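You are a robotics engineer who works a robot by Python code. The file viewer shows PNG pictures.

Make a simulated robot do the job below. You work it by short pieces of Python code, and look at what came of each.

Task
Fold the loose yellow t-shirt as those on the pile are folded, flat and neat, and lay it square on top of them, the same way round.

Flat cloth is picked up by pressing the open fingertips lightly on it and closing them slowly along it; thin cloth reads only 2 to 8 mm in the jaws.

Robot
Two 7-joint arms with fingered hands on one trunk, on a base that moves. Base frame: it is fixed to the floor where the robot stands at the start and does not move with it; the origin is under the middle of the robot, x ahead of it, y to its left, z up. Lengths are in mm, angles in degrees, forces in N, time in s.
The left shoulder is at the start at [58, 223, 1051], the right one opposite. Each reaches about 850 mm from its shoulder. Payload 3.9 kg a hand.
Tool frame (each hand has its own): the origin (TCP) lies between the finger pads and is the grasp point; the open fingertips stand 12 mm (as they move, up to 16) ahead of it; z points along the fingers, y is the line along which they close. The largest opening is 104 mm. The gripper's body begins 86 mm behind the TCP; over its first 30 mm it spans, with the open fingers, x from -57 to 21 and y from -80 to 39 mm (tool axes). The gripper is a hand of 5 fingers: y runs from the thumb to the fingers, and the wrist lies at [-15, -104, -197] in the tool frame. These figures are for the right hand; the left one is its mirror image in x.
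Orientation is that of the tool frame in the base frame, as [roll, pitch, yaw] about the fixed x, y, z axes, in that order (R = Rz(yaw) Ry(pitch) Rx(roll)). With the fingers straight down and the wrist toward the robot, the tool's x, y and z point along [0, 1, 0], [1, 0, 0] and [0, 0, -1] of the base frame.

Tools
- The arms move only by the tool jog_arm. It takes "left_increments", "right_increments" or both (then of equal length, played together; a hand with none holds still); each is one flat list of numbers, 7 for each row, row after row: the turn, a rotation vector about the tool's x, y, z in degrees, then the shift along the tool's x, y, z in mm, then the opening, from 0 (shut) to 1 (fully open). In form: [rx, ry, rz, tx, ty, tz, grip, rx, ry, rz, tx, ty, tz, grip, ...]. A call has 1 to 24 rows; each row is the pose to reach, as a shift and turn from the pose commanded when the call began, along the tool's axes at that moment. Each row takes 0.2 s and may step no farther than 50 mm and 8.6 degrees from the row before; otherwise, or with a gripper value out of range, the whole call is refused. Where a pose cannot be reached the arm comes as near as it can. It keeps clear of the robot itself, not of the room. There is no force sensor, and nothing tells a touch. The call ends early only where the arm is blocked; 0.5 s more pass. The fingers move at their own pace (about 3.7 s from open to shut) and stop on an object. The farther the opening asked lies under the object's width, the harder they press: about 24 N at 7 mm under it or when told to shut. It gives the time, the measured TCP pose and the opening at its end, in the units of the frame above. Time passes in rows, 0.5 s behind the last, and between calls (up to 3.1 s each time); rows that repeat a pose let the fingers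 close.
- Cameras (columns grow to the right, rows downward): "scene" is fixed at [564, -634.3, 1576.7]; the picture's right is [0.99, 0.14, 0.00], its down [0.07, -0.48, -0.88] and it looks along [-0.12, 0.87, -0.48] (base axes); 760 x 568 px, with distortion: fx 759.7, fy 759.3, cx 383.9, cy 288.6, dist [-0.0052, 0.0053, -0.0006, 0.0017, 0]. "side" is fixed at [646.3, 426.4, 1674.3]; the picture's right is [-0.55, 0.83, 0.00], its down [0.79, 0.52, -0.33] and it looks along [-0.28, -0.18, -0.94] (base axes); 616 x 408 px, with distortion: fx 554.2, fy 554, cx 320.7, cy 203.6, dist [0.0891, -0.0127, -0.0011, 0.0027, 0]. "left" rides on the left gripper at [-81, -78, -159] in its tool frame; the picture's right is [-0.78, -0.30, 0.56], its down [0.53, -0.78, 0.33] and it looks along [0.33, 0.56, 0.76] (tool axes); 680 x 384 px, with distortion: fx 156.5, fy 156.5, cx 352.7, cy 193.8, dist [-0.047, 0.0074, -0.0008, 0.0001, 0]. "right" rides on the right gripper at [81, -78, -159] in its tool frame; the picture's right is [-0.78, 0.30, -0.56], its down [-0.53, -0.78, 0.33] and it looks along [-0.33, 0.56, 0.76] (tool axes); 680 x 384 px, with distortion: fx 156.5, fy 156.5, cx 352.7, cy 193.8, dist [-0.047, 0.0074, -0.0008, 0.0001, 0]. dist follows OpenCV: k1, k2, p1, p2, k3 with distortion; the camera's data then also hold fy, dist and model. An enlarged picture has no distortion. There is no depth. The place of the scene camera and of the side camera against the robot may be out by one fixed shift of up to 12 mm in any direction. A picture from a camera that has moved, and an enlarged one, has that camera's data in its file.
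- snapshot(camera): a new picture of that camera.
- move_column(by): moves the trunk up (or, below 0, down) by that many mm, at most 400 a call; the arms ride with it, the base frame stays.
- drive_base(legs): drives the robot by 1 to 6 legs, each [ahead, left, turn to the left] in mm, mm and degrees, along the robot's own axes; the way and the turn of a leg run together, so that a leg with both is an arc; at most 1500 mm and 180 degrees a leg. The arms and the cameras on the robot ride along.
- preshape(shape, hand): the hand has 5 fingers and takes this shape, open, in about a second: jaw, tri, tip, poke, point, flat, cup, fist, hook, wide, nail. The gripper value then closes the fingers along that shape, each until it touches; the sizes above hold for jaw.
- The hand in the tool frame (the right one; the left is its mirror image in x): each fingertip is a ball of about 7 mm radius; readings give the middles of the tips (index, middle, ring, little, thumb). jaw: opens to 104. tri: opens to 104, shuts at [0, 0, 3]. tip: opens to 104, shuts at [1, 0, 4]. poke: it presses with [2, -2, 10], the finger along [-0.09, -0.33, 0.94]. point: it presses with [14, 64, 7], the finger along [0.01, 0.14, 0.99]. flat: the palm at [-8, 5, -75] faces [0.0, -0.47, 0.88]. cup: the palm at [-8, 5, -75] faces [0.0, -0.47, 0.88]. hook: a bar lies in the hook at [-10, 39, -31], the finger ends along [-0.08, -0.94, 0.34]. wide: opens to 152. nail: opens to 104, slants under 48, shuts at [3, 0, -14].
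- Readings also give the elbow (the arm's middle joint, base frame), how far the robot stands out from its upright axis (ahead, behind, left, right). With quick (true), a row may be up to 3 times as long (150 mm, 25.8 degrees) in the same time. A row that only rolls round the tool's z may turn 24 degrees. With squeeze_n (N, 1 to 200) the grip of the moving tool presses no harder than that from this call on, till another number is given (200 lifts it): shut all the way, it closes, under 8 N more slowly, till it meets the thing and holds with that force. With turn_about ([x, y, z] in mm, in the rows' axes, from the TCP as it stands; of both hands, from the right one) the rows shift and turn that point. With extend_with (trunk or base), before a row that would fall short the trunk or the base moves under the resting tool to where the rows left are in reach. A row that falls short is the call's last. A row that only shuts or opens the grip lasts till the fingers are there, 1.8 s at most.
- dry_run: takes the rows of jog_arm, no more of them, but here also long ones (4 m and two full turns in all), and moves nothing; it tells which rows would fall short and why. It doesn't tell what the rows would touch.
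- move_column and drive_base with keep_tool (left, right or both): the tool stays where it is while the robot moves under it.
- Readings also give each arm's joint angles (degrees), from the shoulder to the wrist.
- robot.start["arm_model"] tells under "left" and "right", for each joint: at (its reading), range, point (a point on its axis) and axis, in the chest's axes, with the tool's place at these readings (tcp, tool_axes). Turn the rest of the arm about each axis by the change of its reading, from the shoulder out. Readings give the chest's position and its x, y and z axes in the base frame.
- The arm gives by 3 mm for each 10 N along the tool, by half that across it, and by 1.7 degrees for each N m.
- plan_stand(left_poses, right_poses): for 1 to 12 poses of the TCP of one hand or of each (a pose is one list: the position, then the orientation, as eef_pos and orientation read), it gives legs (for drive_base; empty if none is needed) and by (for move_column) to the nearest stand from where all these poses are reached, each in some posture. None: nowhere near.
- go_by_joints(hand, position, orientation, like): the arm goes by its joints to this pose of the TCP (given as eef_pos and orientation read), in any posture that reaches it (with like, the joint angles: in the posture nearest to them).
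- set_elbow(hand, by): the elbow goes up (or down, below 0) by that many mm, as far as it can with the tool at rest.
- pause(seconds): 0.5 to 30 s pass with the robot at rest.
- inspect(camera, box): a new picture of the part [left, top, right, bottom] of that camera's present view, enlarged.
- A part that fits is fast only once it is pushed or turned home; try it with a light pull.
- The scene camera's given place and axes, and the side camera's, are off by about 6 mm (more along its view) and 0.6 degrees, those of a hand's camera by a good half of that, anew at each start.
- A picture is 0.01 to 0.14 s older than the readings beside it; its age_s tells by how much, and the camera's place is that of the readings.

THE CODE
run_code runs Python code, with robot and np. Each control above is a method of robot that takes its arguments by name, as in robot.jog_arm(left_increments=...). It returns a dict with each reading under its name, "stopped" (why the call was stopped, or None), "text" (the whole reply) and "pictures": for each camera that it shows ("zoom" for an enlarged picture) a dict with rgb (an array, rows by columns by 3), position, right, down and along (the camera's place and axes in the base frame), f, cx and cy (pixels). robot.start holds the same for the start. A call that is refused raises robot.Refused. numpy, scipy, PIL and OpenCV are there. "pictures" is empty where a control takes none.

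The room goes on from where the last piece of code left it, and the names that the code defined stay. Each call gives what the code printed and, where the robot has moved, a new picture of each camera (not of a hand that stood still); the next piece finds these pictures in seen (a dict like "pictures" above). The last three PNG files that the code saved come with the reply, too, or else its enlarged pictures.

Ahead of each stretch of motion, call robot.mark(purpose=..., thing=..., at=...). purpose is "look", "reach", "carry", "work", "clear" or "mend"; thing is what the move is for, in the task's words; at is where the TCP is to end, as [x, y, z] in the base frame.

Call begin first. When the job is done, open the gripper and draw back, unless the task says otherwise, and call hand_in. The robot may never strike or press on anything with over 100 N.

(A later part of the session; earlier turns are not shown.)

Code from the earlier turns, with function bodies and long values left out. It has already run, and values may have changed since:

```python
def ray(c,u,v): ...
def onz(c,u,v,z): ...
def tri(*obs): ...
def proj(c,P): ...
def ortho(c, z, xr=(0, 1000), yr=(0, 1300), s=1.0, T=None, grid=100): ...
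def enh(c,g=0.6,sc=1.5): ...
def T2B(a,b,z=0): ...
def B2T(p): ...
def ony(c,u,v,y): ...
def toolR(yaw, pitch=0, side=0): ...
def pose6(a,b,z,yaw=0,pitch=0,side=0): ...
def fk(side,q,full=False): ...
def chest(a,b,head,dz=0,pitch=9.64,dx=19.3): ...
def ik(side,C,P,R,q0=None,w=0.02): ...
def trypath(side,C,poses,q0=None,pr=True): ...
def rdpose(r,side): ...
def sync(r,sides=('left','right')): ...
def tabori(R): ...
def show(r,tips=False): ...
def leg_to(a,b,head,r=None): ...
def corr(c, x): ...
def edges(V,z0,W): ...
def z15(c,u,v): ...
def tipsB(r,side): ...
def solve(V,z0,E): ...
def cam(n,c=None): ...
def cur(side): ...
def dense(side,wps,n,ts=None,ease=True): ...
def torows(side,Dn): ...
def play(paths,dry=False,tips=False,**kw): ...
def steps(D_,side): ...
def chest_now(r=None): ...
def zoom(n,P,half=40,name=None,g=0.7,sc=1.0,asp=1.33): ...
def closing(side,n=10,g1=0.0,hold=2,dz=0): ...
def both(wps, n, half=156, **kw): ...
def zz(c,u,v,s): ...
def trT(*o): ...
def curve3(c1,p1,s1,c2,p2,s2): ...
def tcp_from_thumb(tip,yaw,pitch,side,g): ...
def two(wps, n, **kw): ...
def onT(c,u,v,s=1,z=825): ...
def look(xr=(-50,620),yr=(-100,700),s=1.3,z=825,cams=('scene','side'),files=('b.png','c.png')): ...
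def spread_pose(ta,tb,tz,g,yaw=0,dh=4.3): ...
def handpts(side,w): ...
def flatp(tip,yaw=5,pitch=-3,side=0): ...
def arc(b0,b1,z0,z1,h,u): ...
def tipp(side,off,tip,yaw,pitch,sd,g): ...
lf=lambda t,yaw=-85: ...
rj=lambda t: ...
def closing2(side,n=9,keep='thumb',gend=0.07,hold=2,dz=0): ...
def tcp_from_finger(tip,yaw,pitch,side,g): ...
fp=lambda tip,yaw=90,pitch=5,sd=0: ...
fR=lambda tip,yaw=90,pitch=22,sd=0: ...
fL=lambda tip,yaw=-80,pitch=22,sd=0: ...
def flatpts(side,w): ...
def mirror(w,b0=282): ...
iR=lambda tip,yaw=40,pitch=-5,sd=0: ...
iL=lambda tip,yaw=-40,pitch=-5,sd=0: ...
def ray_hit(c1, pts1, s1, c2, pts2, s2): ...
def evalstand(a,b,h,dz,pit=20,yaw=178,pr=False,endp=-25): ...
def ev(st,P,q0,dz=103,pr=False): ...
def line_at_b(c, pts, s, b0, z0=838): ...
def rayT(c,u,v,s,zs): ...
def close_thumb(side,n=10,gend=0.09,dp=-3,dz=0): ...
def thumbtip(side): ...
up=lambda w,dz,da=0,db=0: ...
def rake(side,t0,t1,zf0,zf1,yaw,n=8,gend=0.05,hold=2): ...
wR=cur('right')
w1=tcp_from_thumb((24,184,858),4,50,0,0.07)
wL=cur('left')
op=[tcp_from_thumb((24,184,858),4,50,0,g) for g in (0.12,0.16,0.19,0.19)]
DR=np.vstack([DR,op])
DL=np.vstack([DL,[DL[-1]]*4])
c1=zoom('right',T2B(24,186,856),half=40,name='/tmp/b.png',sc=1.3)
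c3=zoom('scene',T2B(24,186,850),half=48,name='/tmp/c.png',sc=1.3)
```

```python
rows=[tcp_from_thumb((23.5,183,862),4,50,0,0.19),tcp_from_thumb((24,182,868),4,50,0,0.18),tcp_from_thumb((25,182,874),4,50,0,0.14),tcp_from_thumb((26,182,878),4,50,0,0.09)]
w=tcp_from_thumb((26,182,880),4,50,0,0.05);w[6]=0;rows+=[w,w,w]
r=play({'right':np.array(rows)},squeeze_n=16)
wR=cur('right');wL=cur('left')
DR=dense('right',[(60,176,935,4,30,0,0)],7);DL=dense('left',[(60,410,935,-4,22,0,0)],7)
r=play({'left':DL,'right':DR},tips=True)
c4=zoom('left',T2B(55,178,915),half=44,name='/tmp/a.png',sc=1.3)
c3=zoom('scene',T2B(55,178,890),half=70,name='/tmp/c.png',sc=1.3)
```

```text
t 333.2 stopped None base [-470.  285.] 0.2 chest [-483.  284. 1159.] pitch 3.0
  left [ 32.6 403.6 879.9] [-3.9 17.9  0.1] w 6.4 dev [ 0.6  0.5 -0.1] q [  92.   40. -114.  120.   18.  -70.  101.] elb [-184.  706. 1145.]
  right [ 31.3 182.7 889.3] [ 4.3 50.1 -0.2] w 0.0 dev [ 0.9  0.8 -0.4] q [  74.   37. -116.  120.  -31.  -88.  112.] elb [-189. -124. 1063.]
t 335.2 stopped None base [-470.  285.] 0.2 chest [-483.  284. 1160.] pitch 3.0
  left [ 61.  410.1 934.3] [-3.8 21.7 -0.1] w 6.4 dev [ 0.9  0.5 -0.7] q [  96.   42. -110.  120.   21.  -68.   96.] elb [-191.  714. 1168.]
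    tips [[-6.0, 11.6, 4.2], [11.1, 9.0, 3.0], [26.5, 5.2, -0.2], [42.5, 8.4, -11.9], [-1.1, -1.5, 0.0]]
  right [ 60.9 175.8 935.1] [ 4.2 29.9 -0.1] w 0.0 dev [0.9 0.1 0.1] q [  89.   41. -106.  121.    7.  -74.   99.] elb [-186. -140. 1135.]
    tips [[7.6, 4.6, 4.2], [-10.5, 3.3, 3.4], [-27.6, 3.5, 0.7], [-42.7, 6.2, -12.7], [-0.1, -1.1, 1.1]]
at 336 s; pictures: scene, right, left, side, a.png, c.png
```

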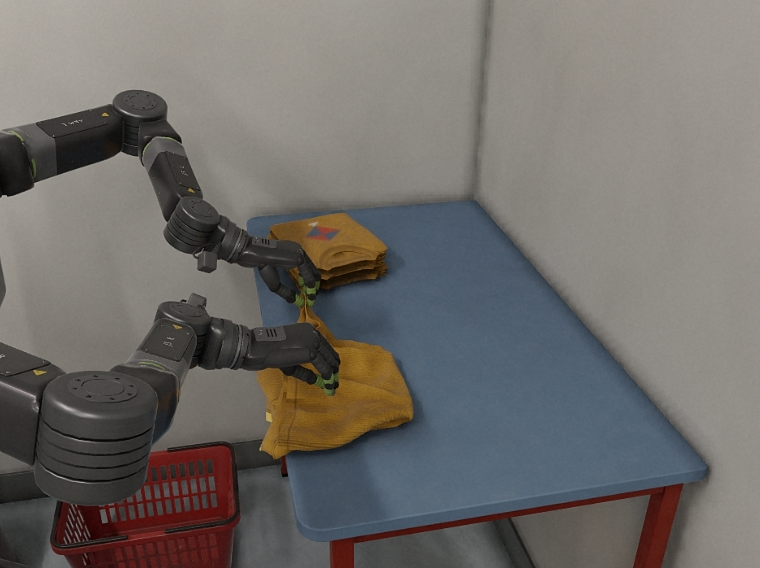

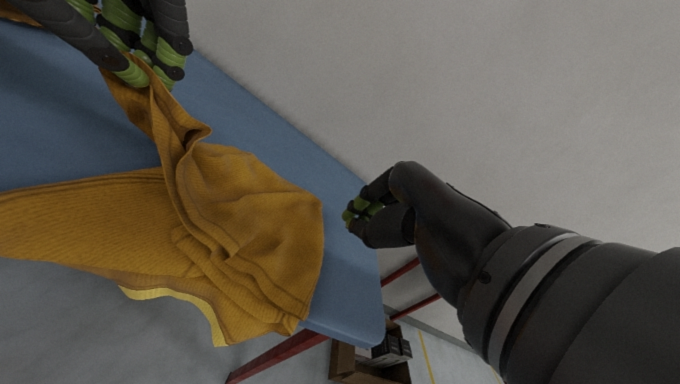

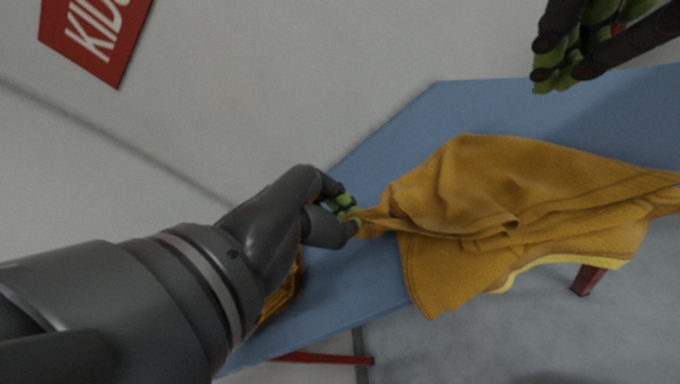

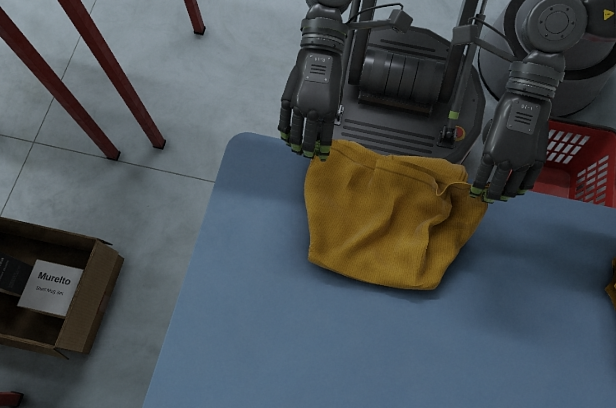

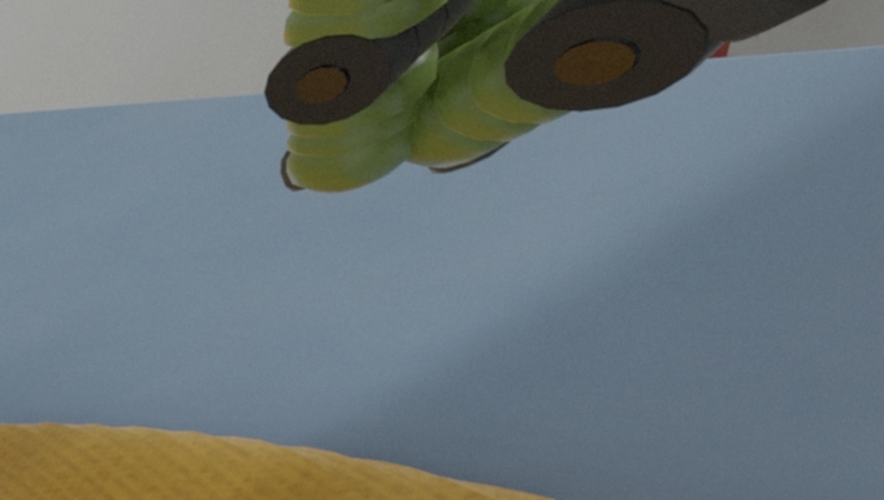

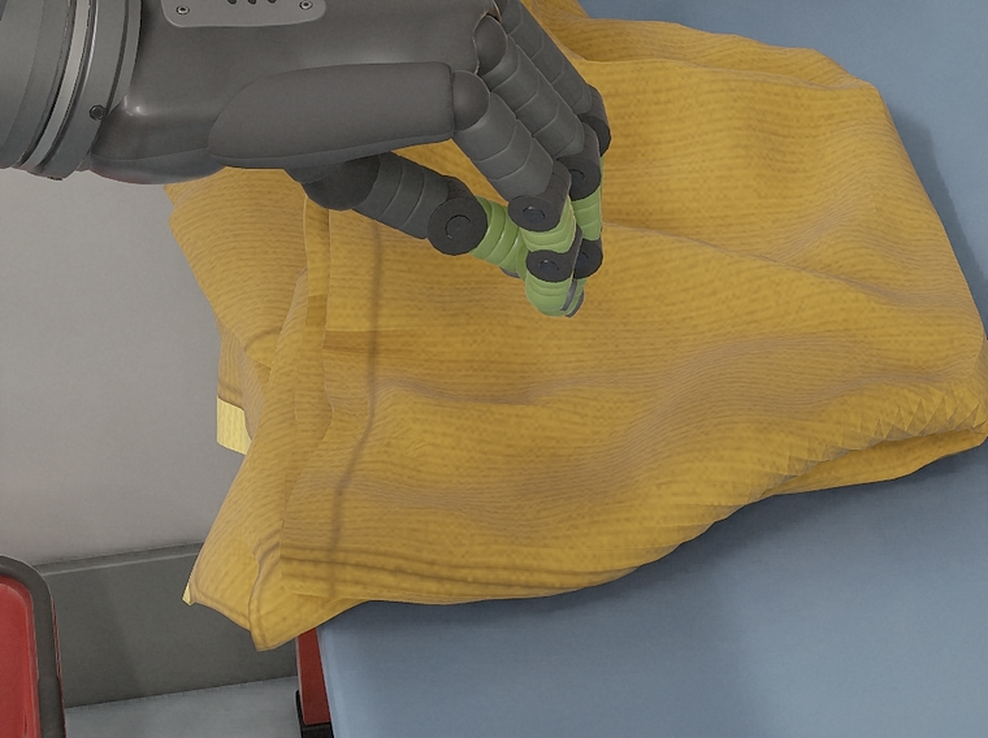

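```python
cR=zoom('right',T2B(10,270,850),half=85,name='/tmp/a.png',sc=1.5)
cL=zoom('left',T2B(5,255,845),half=80,name='/tmp/b.png',sc=1.5)
cS=zoom('side',T2B(40,290,845),half=80,name='/tmp/c.png',sc=2)
```

```text
at 340 s; pictures: a.png, b.png, c.png
```

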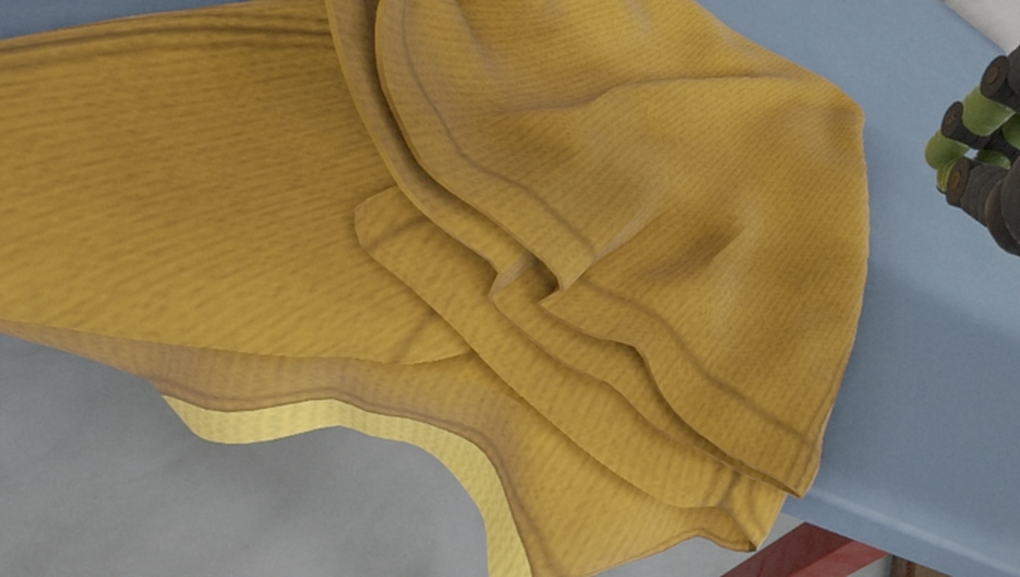

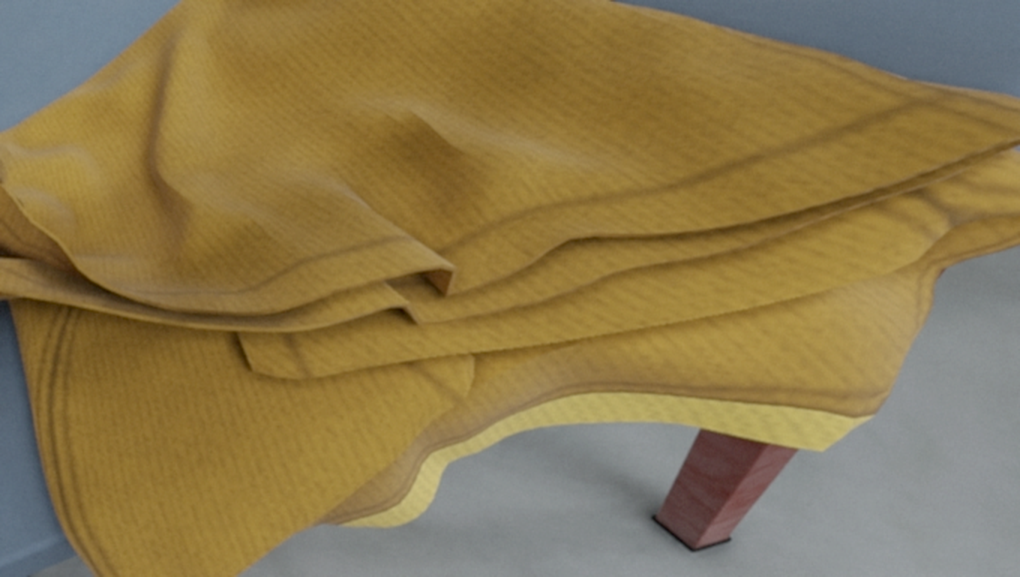

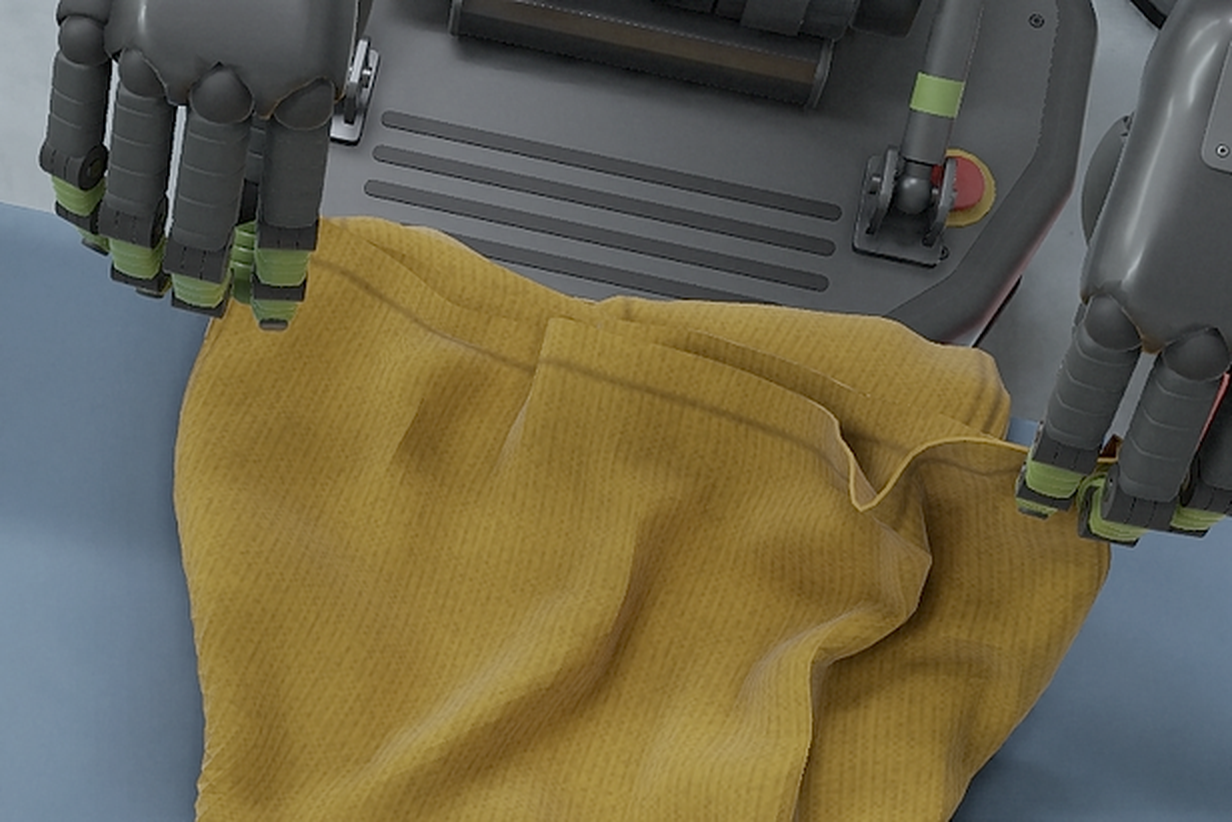

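```python
print('corner',trT(zz(cR,800,497,1.5),zz(cL,1030,140,1.5)),'sleeve tip',trT(zz(cR,357,235,1.5),zz(cL,252,370,1.5)))
pre=tcp_from_thumb((-30,228,856),4,50,0,0.30)
DR=dense('right',[(15,200,915,4,42,0,0.2),pre],11,ts=[5,11]);DL=dense('left',[(50,444,988,-4,22,0,0)],11)
print(steps(DR,'right'),steps(DL,'left'),handpts('right',pre))
r=play({'left':DL,'right':DR},tips=True)
cR=zoom('right',T2B(5,215,850),half=60,name='/tmp/a.png',sc=1.5)
cL=zoom('left',T2B(5,205,845),half=42,name='/tmp/b.png',sc=1.5)
cC=zoom('scene',T2B(10,205,855),half=70,name='/tmp/c.png',sc=1.3)
```

```text
corner (array([ -3.9, 152.2, 823.4]), [0.1, 0.1]) sleeve tip (array([ 24. , 321.5, 816.6]), [3.7, 3.7])
(np.float64(12.4), np.float64(2.6)) (np.float64(7.3), np.float64(0.0)) {'index': array([ -0., 236., 891.]), 'middle': array([  1., 219., 891.]), 'ring': array([ -1., 202., 893.]), 'little': array([ -8., 186., 903.]), 'thumb': array([-30., 228., 856.]), 'midDIP': array([  0., 219., 911.]), 'litPIP': array([-18., 181., 925.]), 'midPIP': array([-16., 218., 935.]), 'thumbIP': array([-52., 226., 860.]), 'thumbMP': array([-83., 224., 875.]), 'cam': array([-195.,  298.,  918.]), 'wrist': array([-234.,  199.,  923.])}
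t 345.4 stopped None base [-470.  285.] 0.2 chest [-483.  285. 1160.] pitch 3.0
  left [ 51.1 444.9 987. ] [-3.8 21.7 -0. ] w 6.4 dev [ 0.8  1.2 -1. ] q [ 105.   50. -109.  125.   30.  -66.   90.] elb [-225.  747. 1198.]
    tips [[-4.7, 12.3, 4.4], [11.1, 9.0, 3.0], [26.5, 5.2, -0.2], [42.5, 8.4, -11.9], [-1.1, -1.5, 0.0]]
  right [-16.8 229.7 875.5] [ 4.2 50.   0.2] w 30.0 dev [ 0.3  1.  -0.1] q [  70.   28. -118.  121.  -33. -100.  110.] elb [-173.  -76. 1036.]
    tips [[6.3, 21.9, 3.0], [-11.1, 21.9, 3.9], [-28.0, 22.6, 1.1], [-43.2, 24.8, -11.7], [1.2, -23.5, 3.0]]
at 346 s; pictures: scene, right, left, side, a.png, b.png, c.png
```

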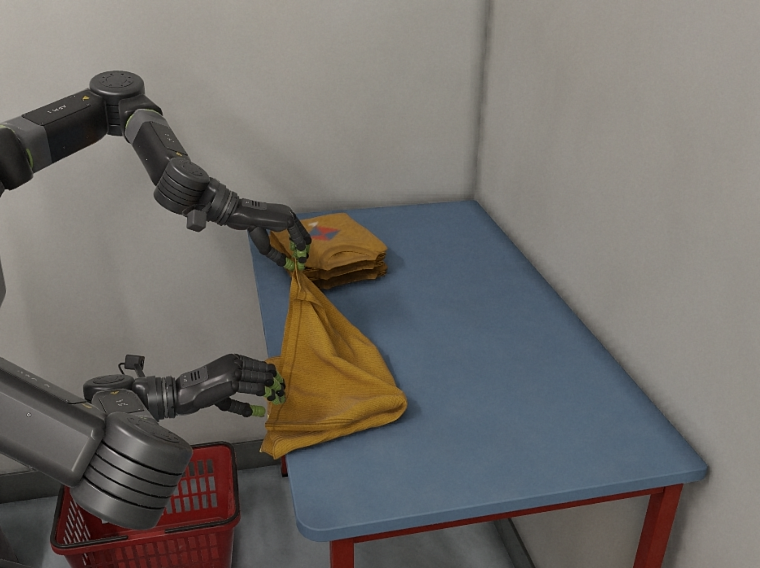

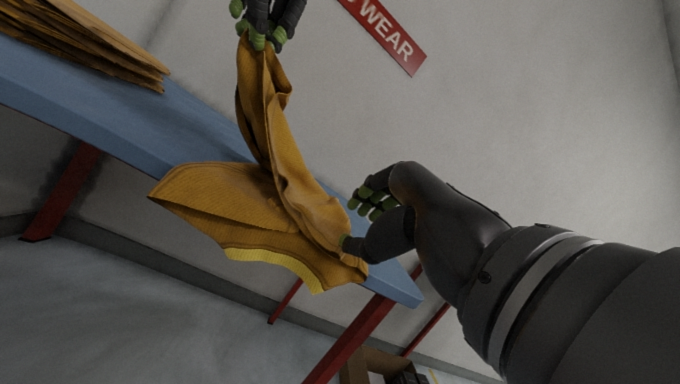

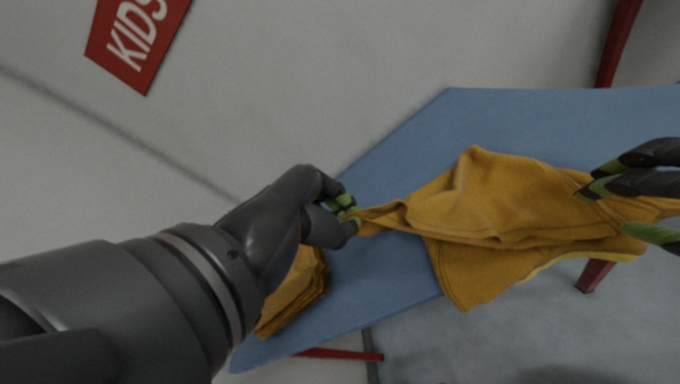

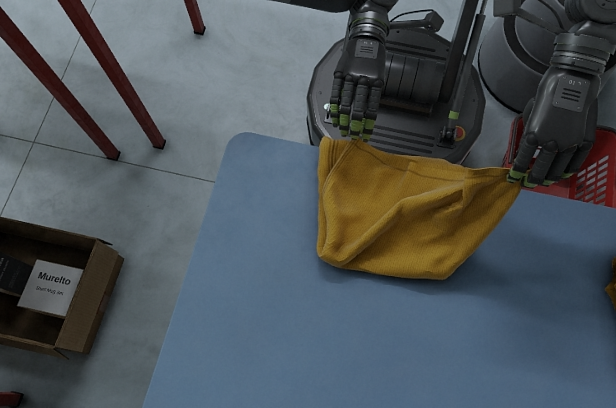

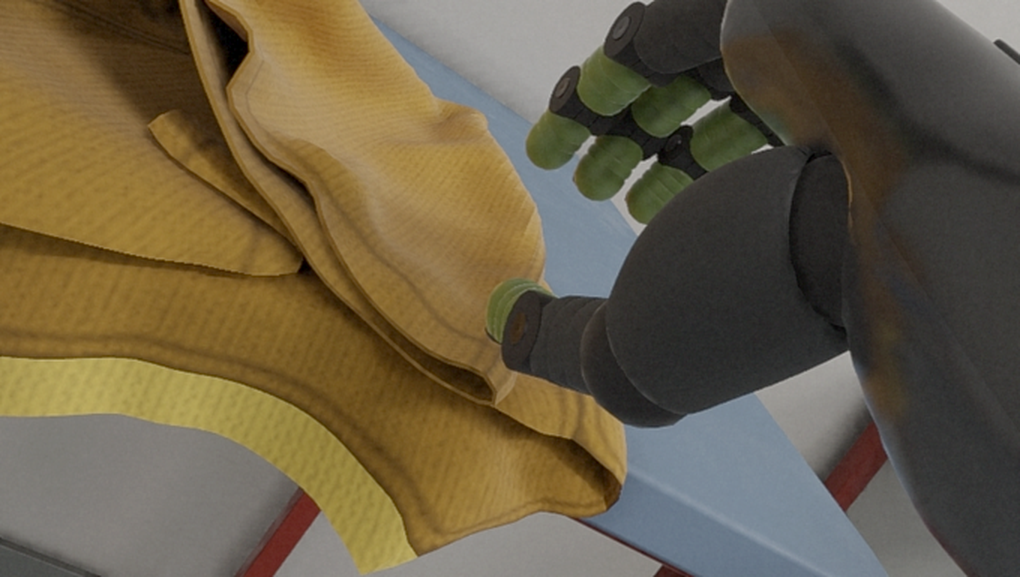

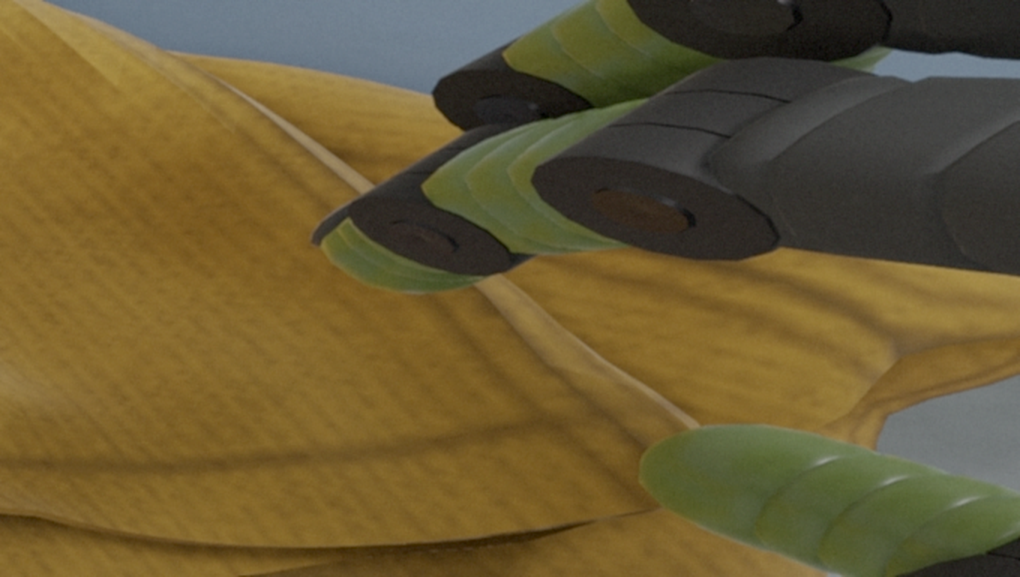

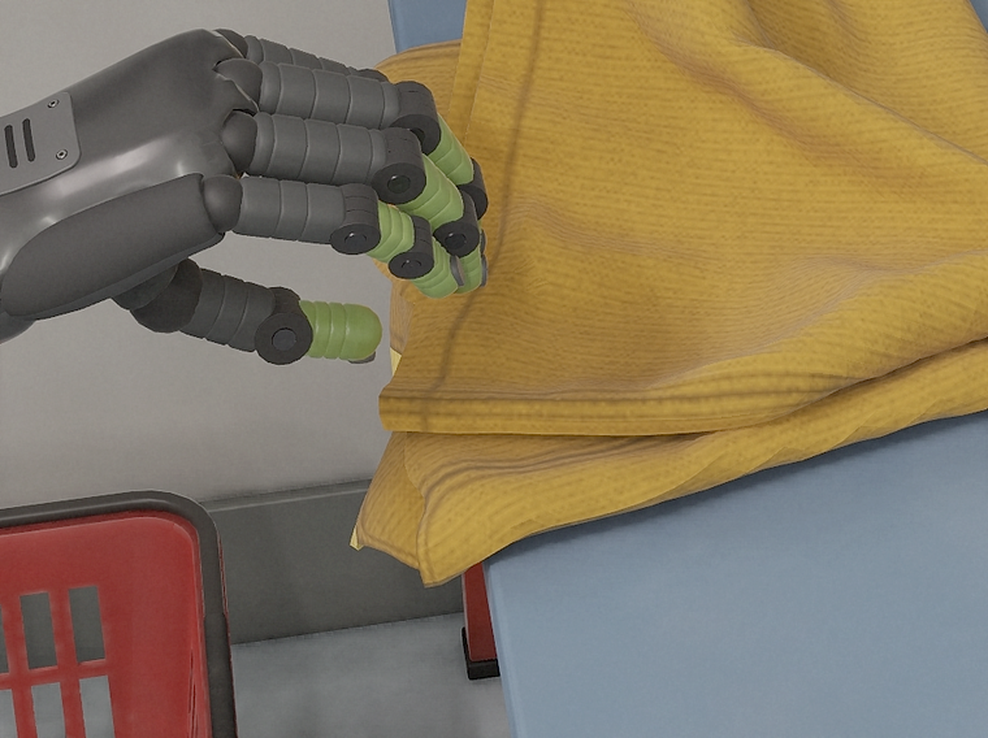

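```python
print('corner bottom',trT(zz(cR,494,405,1.5),zz(cC,385,430,1.3)))
print('corner top',trT(zz(cR,490,378,1.5),zz(cC,380,397,1.3)))
print('stitch cross',trT(zz(cL,555,418,1.5),zz(cC,432,390,1.3)))
print('fold tip',trT(zz(cR,612,508,1.5),zz(cC,428,584,1.3)))
cR1=zoom('right',T2B(-10,222,838),half=30,name='/tmp/a.png',sc=1.5)
cS1=zoom('side',T2B(-5,215,838),half=34,name='/tmp/b.png',sc=1.5)
ray_hit(cR,[(440,378),(400,350),(350,300),(305,265)],1.5,cL,[(660,510),(590,522),(500,545),(400,558),(300,570)],1.5)
```

```text
corner bottom (array([-23.4, 212.3, 831.1]), [1.5, 1.5])
corner top (array([-24.1, 218.6, 837.8]), [2.0, 2.0])
stitch cross (array([ -8.6, 219.1, 839.4]), [0.6, 0.6])
fold tip (array([-17.2, 159.9, 817.5]), [1.7, 1.7])
   (440, 378) (array([-19. , 226.2, 827. ]), [0.0, 0.0])
   (400, 350) (array([-16.6, 238.7, 827.4]), [0.0, 0.0])
   (350, 300) (array([-12.5, 256.1, 830.9]), [0.3, 0.3])
   (305, 265) (array([-15.3, 265.5, 837.2]), [6.6, 6.6])
at 350 s; pictures: a.png, b.png
```

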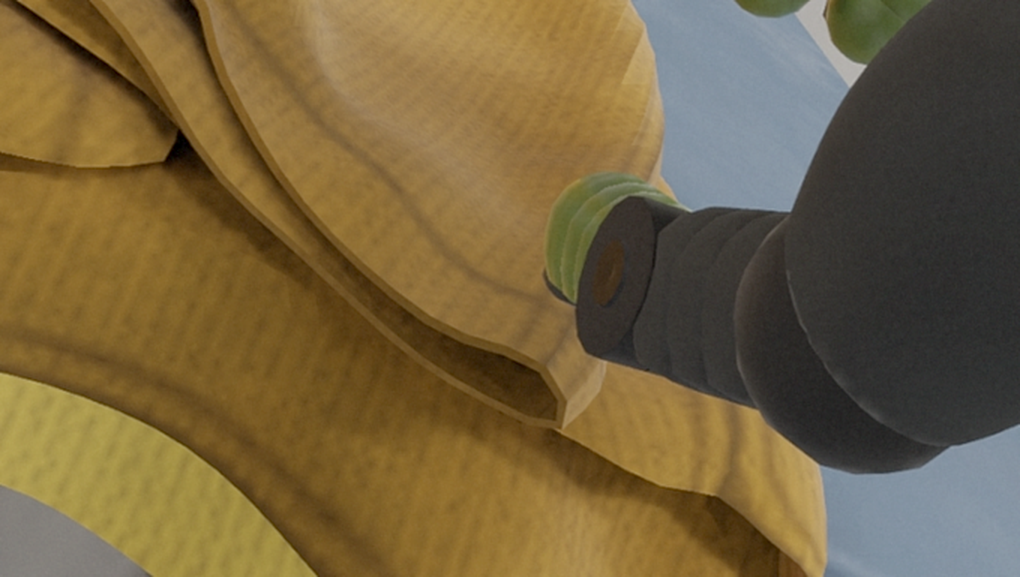

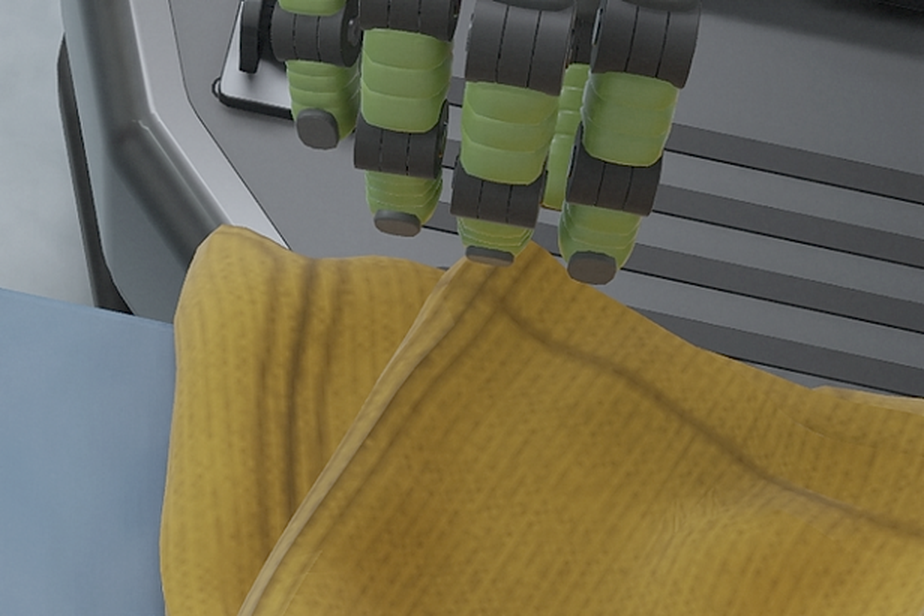

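```python
T=lambda t,p,g:tcp_from_thumb(t,4,p,0,g)
wps=[T((-37,223,842),48,0.33),T((-35,222,820),46,0.35),T((-22,222,819),45,0.35),T((-19,222,833),38,0.33),T((-14,223,841),25,0.30)]
DR=dense('right',wps,14,ts=[2.5,5.5,8,11,14],ease=False)
print(steps(DR,'right'))
r=play({'right':DR},tips=True)
cR=zoom('right',T2B(-8,223,845),half=36,name='/tmp/a.png',sc=1.3)
cL=zoom('left',T2B(-8,223,845),half=30,name='/tmp/b.png',sc=1.3)
cC=zoom('scene',T2B(0,220,845),half=44,name='/tmp/c.png',sc=1.3)
```

```text
(np.float64(9.2), np.float64(5.1))
t 356.4 stopped None base [-470.  285.] 0.2 chest [-483.  285. 1160.] pitch 3.0
  left [ 51.1 444.7 987.2] [-3.8 21.7 -0. ] w 6.4 dev [ 0.8  1.  -0.8] q [ 105.   50. -109.  125.   30.  -66.   90.] elb [-225.  747. 1198.]
    tips [[-4.7, 12.3, 4.4], [11.1, 9.0, 3.0], [26.5, 5.2, -0.2], [42.5, 8.4, -11.9], [-1.1, -1.5, 0.0]]
  right [  6.6 225.  853.2] [ 4.  25.1  0.1] w 31.9 dev [ 0.7  1.  -0.3] q [  78.   32. -108.  120.    2.  -83.  104.] elb [-167.  -93. 1075.]
    tips [[6.3, 21.9, 3.0], [-11.2, 23.1, 3.8], [-28.1, 23.9, 0.1], [-41.1, 25.6, -11.5], [-0.1, -24.2, 2.6]]
at 357 s; pictures: scene, right, side, a.png, b.png, c.png
```

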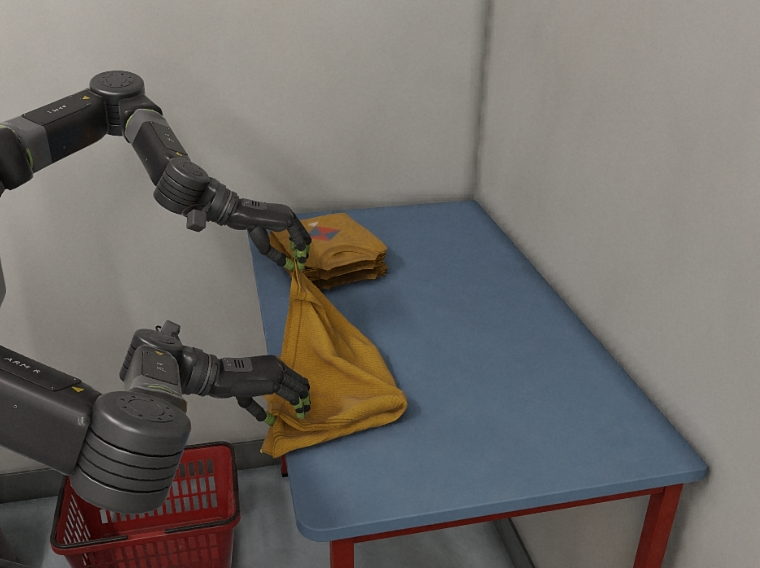

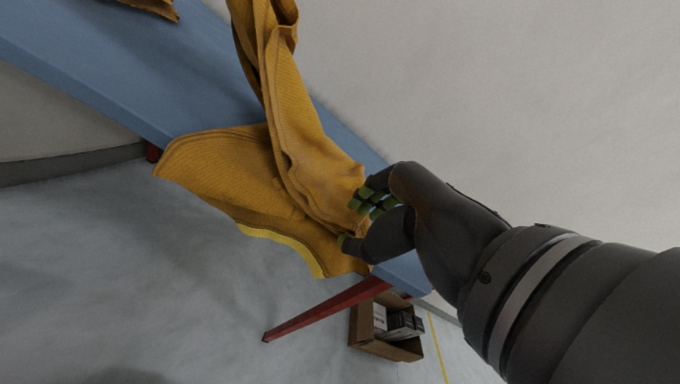

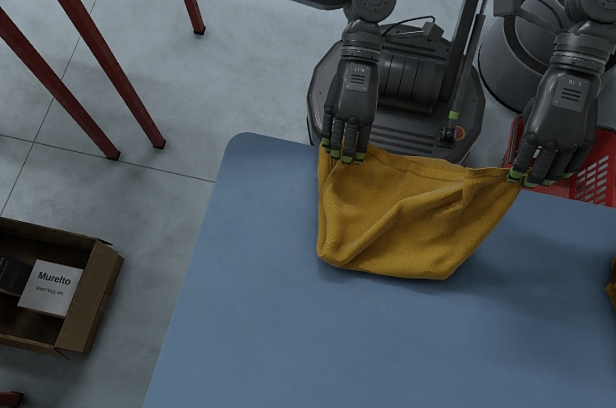

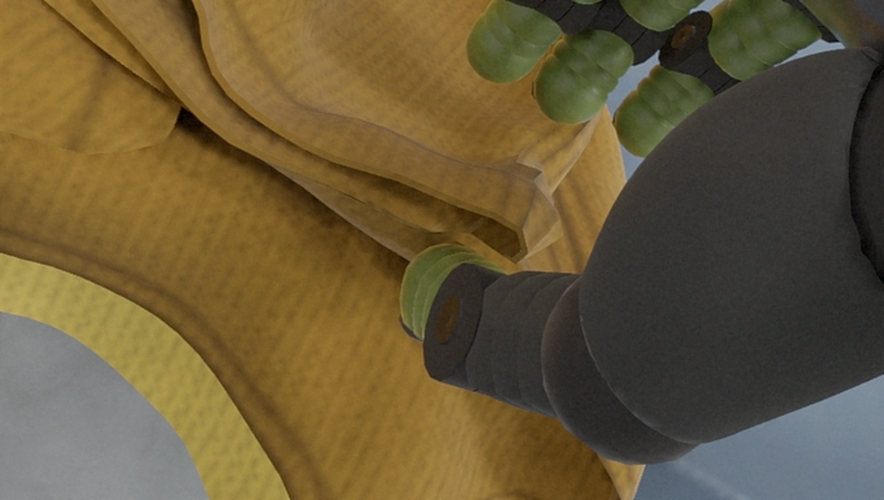

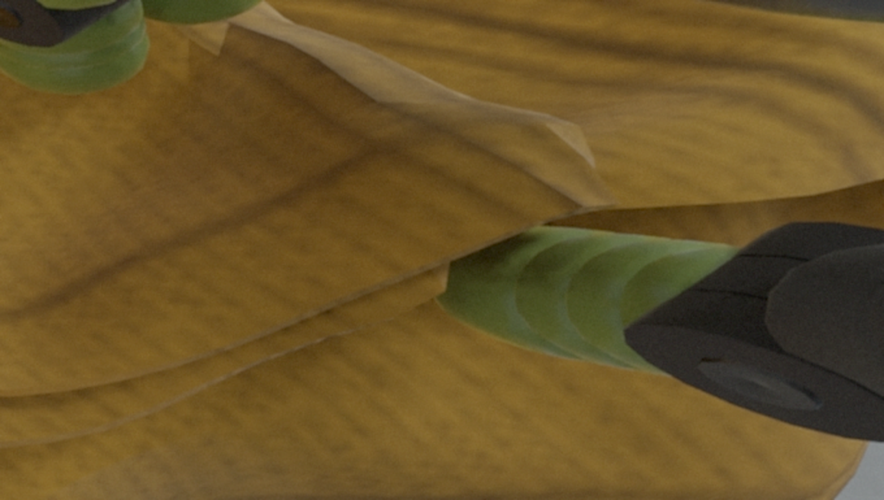

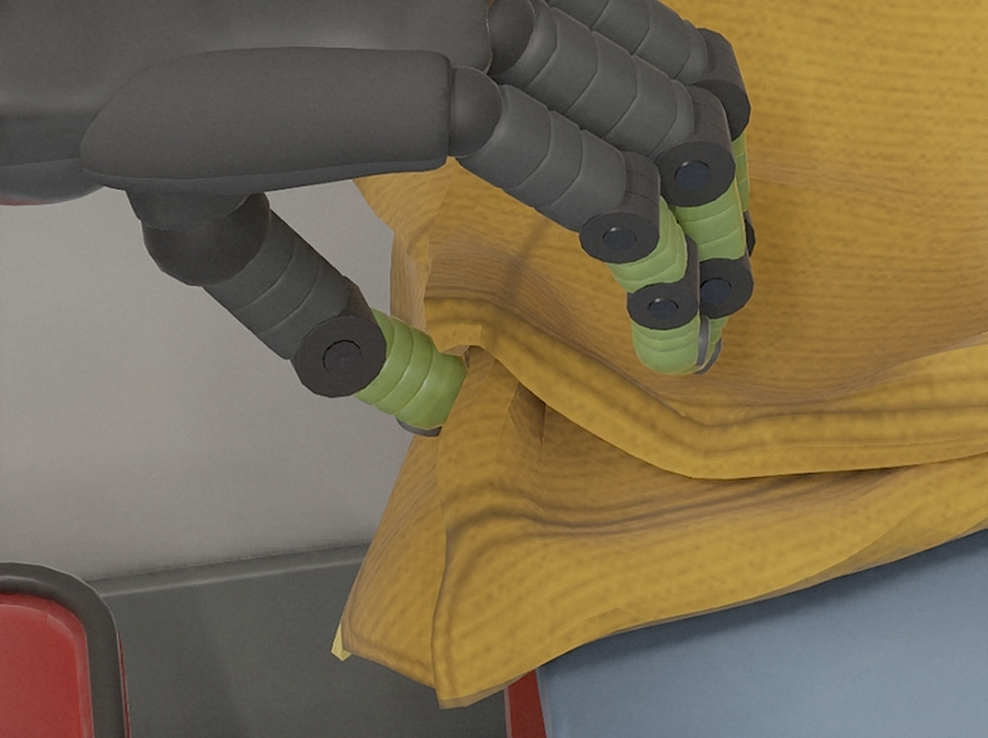

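```python
cR=zoom('right',T2B(5,320,880),half=75,name='/tmp/a.png',sc=1.5)
cC=zoom('scene',T2B(20,320,890),half=80,name='/tmp/b.png',sc=1.3)
cS=zoom('side',T2B(20,320,880),half=60,name='/tmp/c.png',sc=1.5)
```

```text
at 359 s; pictures: a.png, b.png, c.png
```

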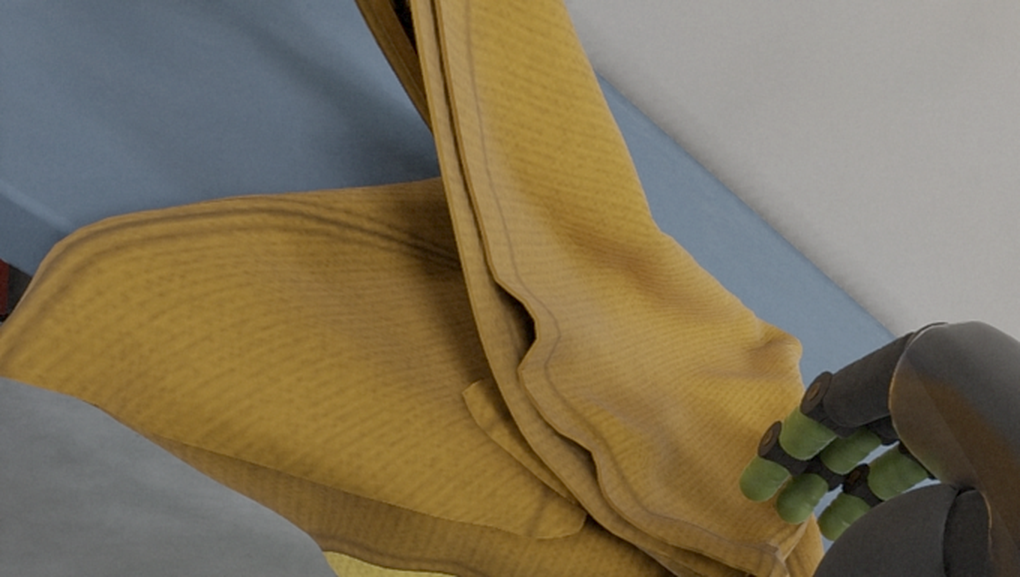

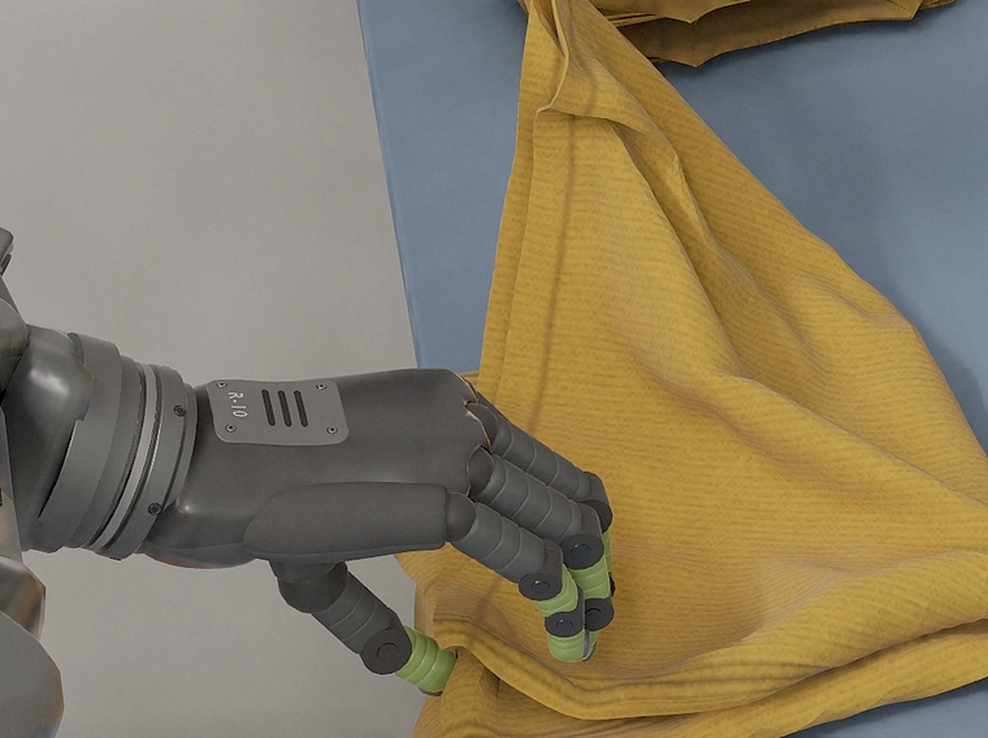

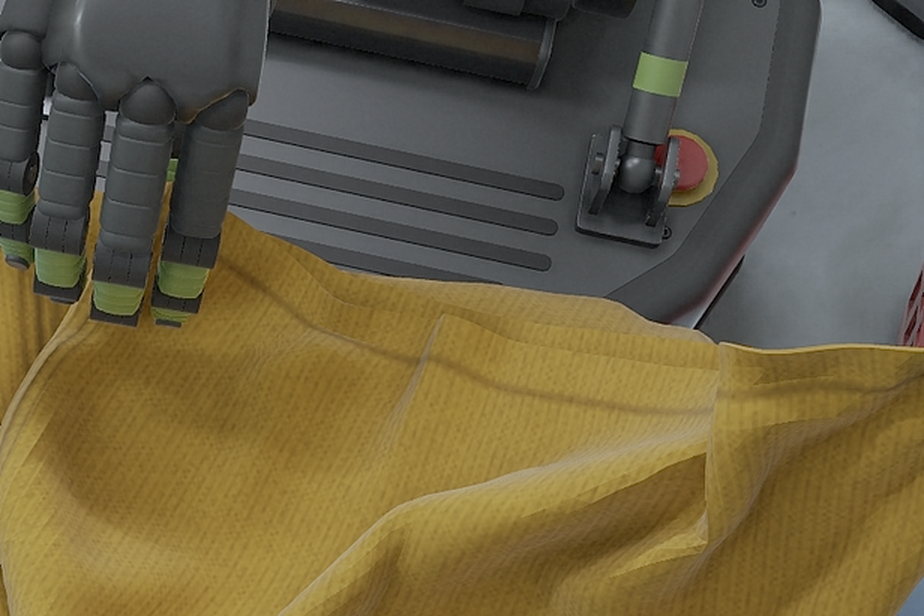

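```python
ray_hit(cR,[(420,50),(440,170),(465,280),(490,365),(530,445)],1.5,cC,[(525,30),(515,150),(497,250),(480,370),(463,490),(446,610)],1.3)
print('ruck top layer',trT(zz(cR,535,320,1.5),zz(cS,443,315,1.5)))
for p in [(465,392),(585,520)]: print(rayT(cR,*p,1.5,[828,832,836]))
for b_ in (300,310):
    print(handpts('right',T((35,b_,848),48,0.42)))
print(handpts('left',cur('left')))
```

```text
(420, 50) (array([ 27.2, 373.9, 906.5]), [0.0, 0.0])
   (440, 170) (array([ 20.5, 356.7, 887. ]), [0.2, 0.2])
   (465, 280) (array([ 13.7, 337.5, 868.2]), [0.1, 0.1])
   (490, 365) (array([  7.9, 319.7, 853. ]), [0.2, 0.2])
   (530, 445) (array([  1.9, 298. , 841.7]), [0.1, 0.1])
ruck top layer (array([ 17.1, 315.5, 868.7]), [1.9, 1.9])
[[22.0, 325.0, 828.0], [17.0, 324.0, 832.0], [12.0, 323.0, 836.0]]
[[2.0, 271.0, 828.0], [-2.0, 272.0, 832.0], [-7.0, 272.0, 836.0]]
{'index': array([ 74., 309., 891.]), 'middle': array([ 76., 292., 891.]), 'ring': array([ 74., 275., 894.]), 'little': array([ 67., 259., 903.]), 'thumb': array([ 35., 300., 848.]), 'midDIP': array([ 75., 292., 911.]), 'litPIP': array([ 57., 253., 926.]), 'midPIP': array([ 58., 291., 934.]), 'thumbIP': array([ 14., 299., 855.]), 'thumbMP': array([-15., 297., 872.]), 'cam': array([-123.,  370.,  920.]), 'wrist': array([-162.,  271.,  926.])}
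{'index': array([ 74., 319., 891.]), 'middle': array([ 76., 302., 891.]), 'ring': array([ 74., 285., 894.]), 'little': array([ 67., 269., 903.]), 'thumb': array([ 35., 310., 848.]), 'midDIP': array([ 75., 302., 911.]), 'litPIP': array([ 57., 263., 926.]), 'midPIP': array([ 58., 301., 934.]), 'thumbIP': array([ 14., 309., 855.]), 'thumbMP': array([-15., 307., 872.]), 'cam': array([-123.,  380.,  920.]), 'wrist': array([-162.,  281.,  926.])}
{'index': array([ 58., 437., 987.]), 'middle': array([ 59., 454., 987.]), 'ring': array([ 59., 471., 991.]), 'little': array([  57.,  487., 1003.]), 'thumb': array([ 44., 444., 982.]), 'midDIP': array([  68.,  454., 1006.]), 'litPIP': array([  58.,  492., 1028.]), 'midPIP': array([  70.,  454., 1037.]), 'thumbIP': array([ 22., 446., 995.]), 'thumbMP': array([  -4.,  448., 1020.]), 'cam': array([ -87.,  372., 1106.]), 'wrist': array([-119.,  471., 1132.])}
at 359 s; pictures: none, as the robot has not moved
```

```python
wps=[T((-32,226,843),32,0.36),T((-30,280,847),48,0.55),T((-12,332,846),56,0.62),T((22,335,846),56,0.62),T((42,328,847),56,0.60),T((40,290,851),56,0.45),T((28,230,853),56,0.25)]
DR=dense('right',wps,24,ts=[2.5,6,9.5,12.5,15,18.5,24],ease=False)
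print(steps(DR,'right'));r=play({'right':DR},dry=True)
```

```text
(np.float64(20.1), np.float64(5.1))
every row is in reach
right fingertips at the last pose, as now bent (base frame): [[333.0, 297.0, 888.0], [341.0, 281.0, 889.0], [345.0, 265.0, 892.0], [343.0, 248.0, 899.0], [311.0, 280.0, 850.0]]
at 359 s; pictures: scene, side
```

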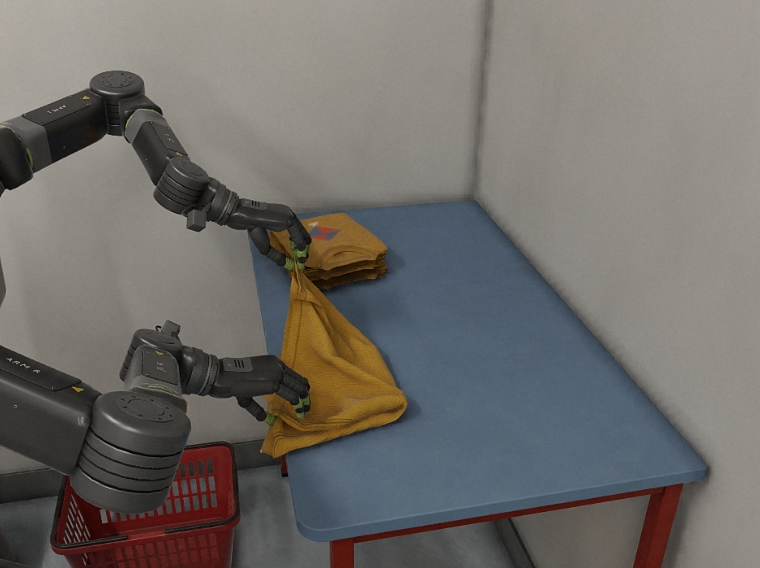

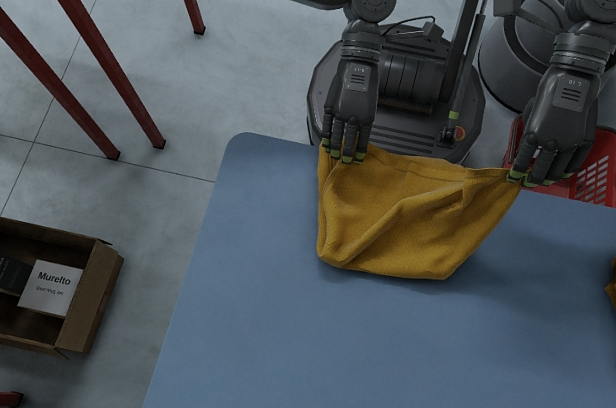

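```python
r=play({'right':DR},tips=True)
cR=zoom('right',T2B(15,225,855),half=50,name='/tmp/a.png',sc=1.3)
cL=zoom('left',T2B(15,225,855),half=36,name='/tmp/b.png',sc=1.3)
cC=zoom('scene',T2B(20,220,855),half=56,name='/tmp/c.png',sc=1.3)
```

```text
t 364.6 stopped None base [-470.  285.] 0.2 chest [-483.  284. 1160.] pitch 3.0
  left [ 51.2 444.6 987.2] [-3.8 21.7 -0. ] w 6.4 dev [ 0.9  1.  -0.8] q [ 105.   50. -109.  125.   30.  -66.   90.] elb [-225.  747. 1198.]
    tips [[-4.7, 12.3, 4.4], [11.1, 9.0, 3.0], [26.5, 5.2, -0.2], [42.5, 8.4, -11.9], [-1.1, -1.5, 0.0]]
  right [ 37.6 231.6 871.1] [ 3.8 55.8  0.2] w 28.0 dev [ 0.3  1.1 -0.6] q [  66.   28. -111.  110.  -40.  -90.  111.] elb [-184.  -78. 1015.]
    tips [[5.9, 18.8, 3.2], [-11.3, 21.3, 2.5], [-27.3, 18.8, 0.0], [-42.8, 21.3, -11.7], [0.6, -16.7, 2.6]]
at 365 s; pictures: scene, right, side, a.png, b.png, c.png
```

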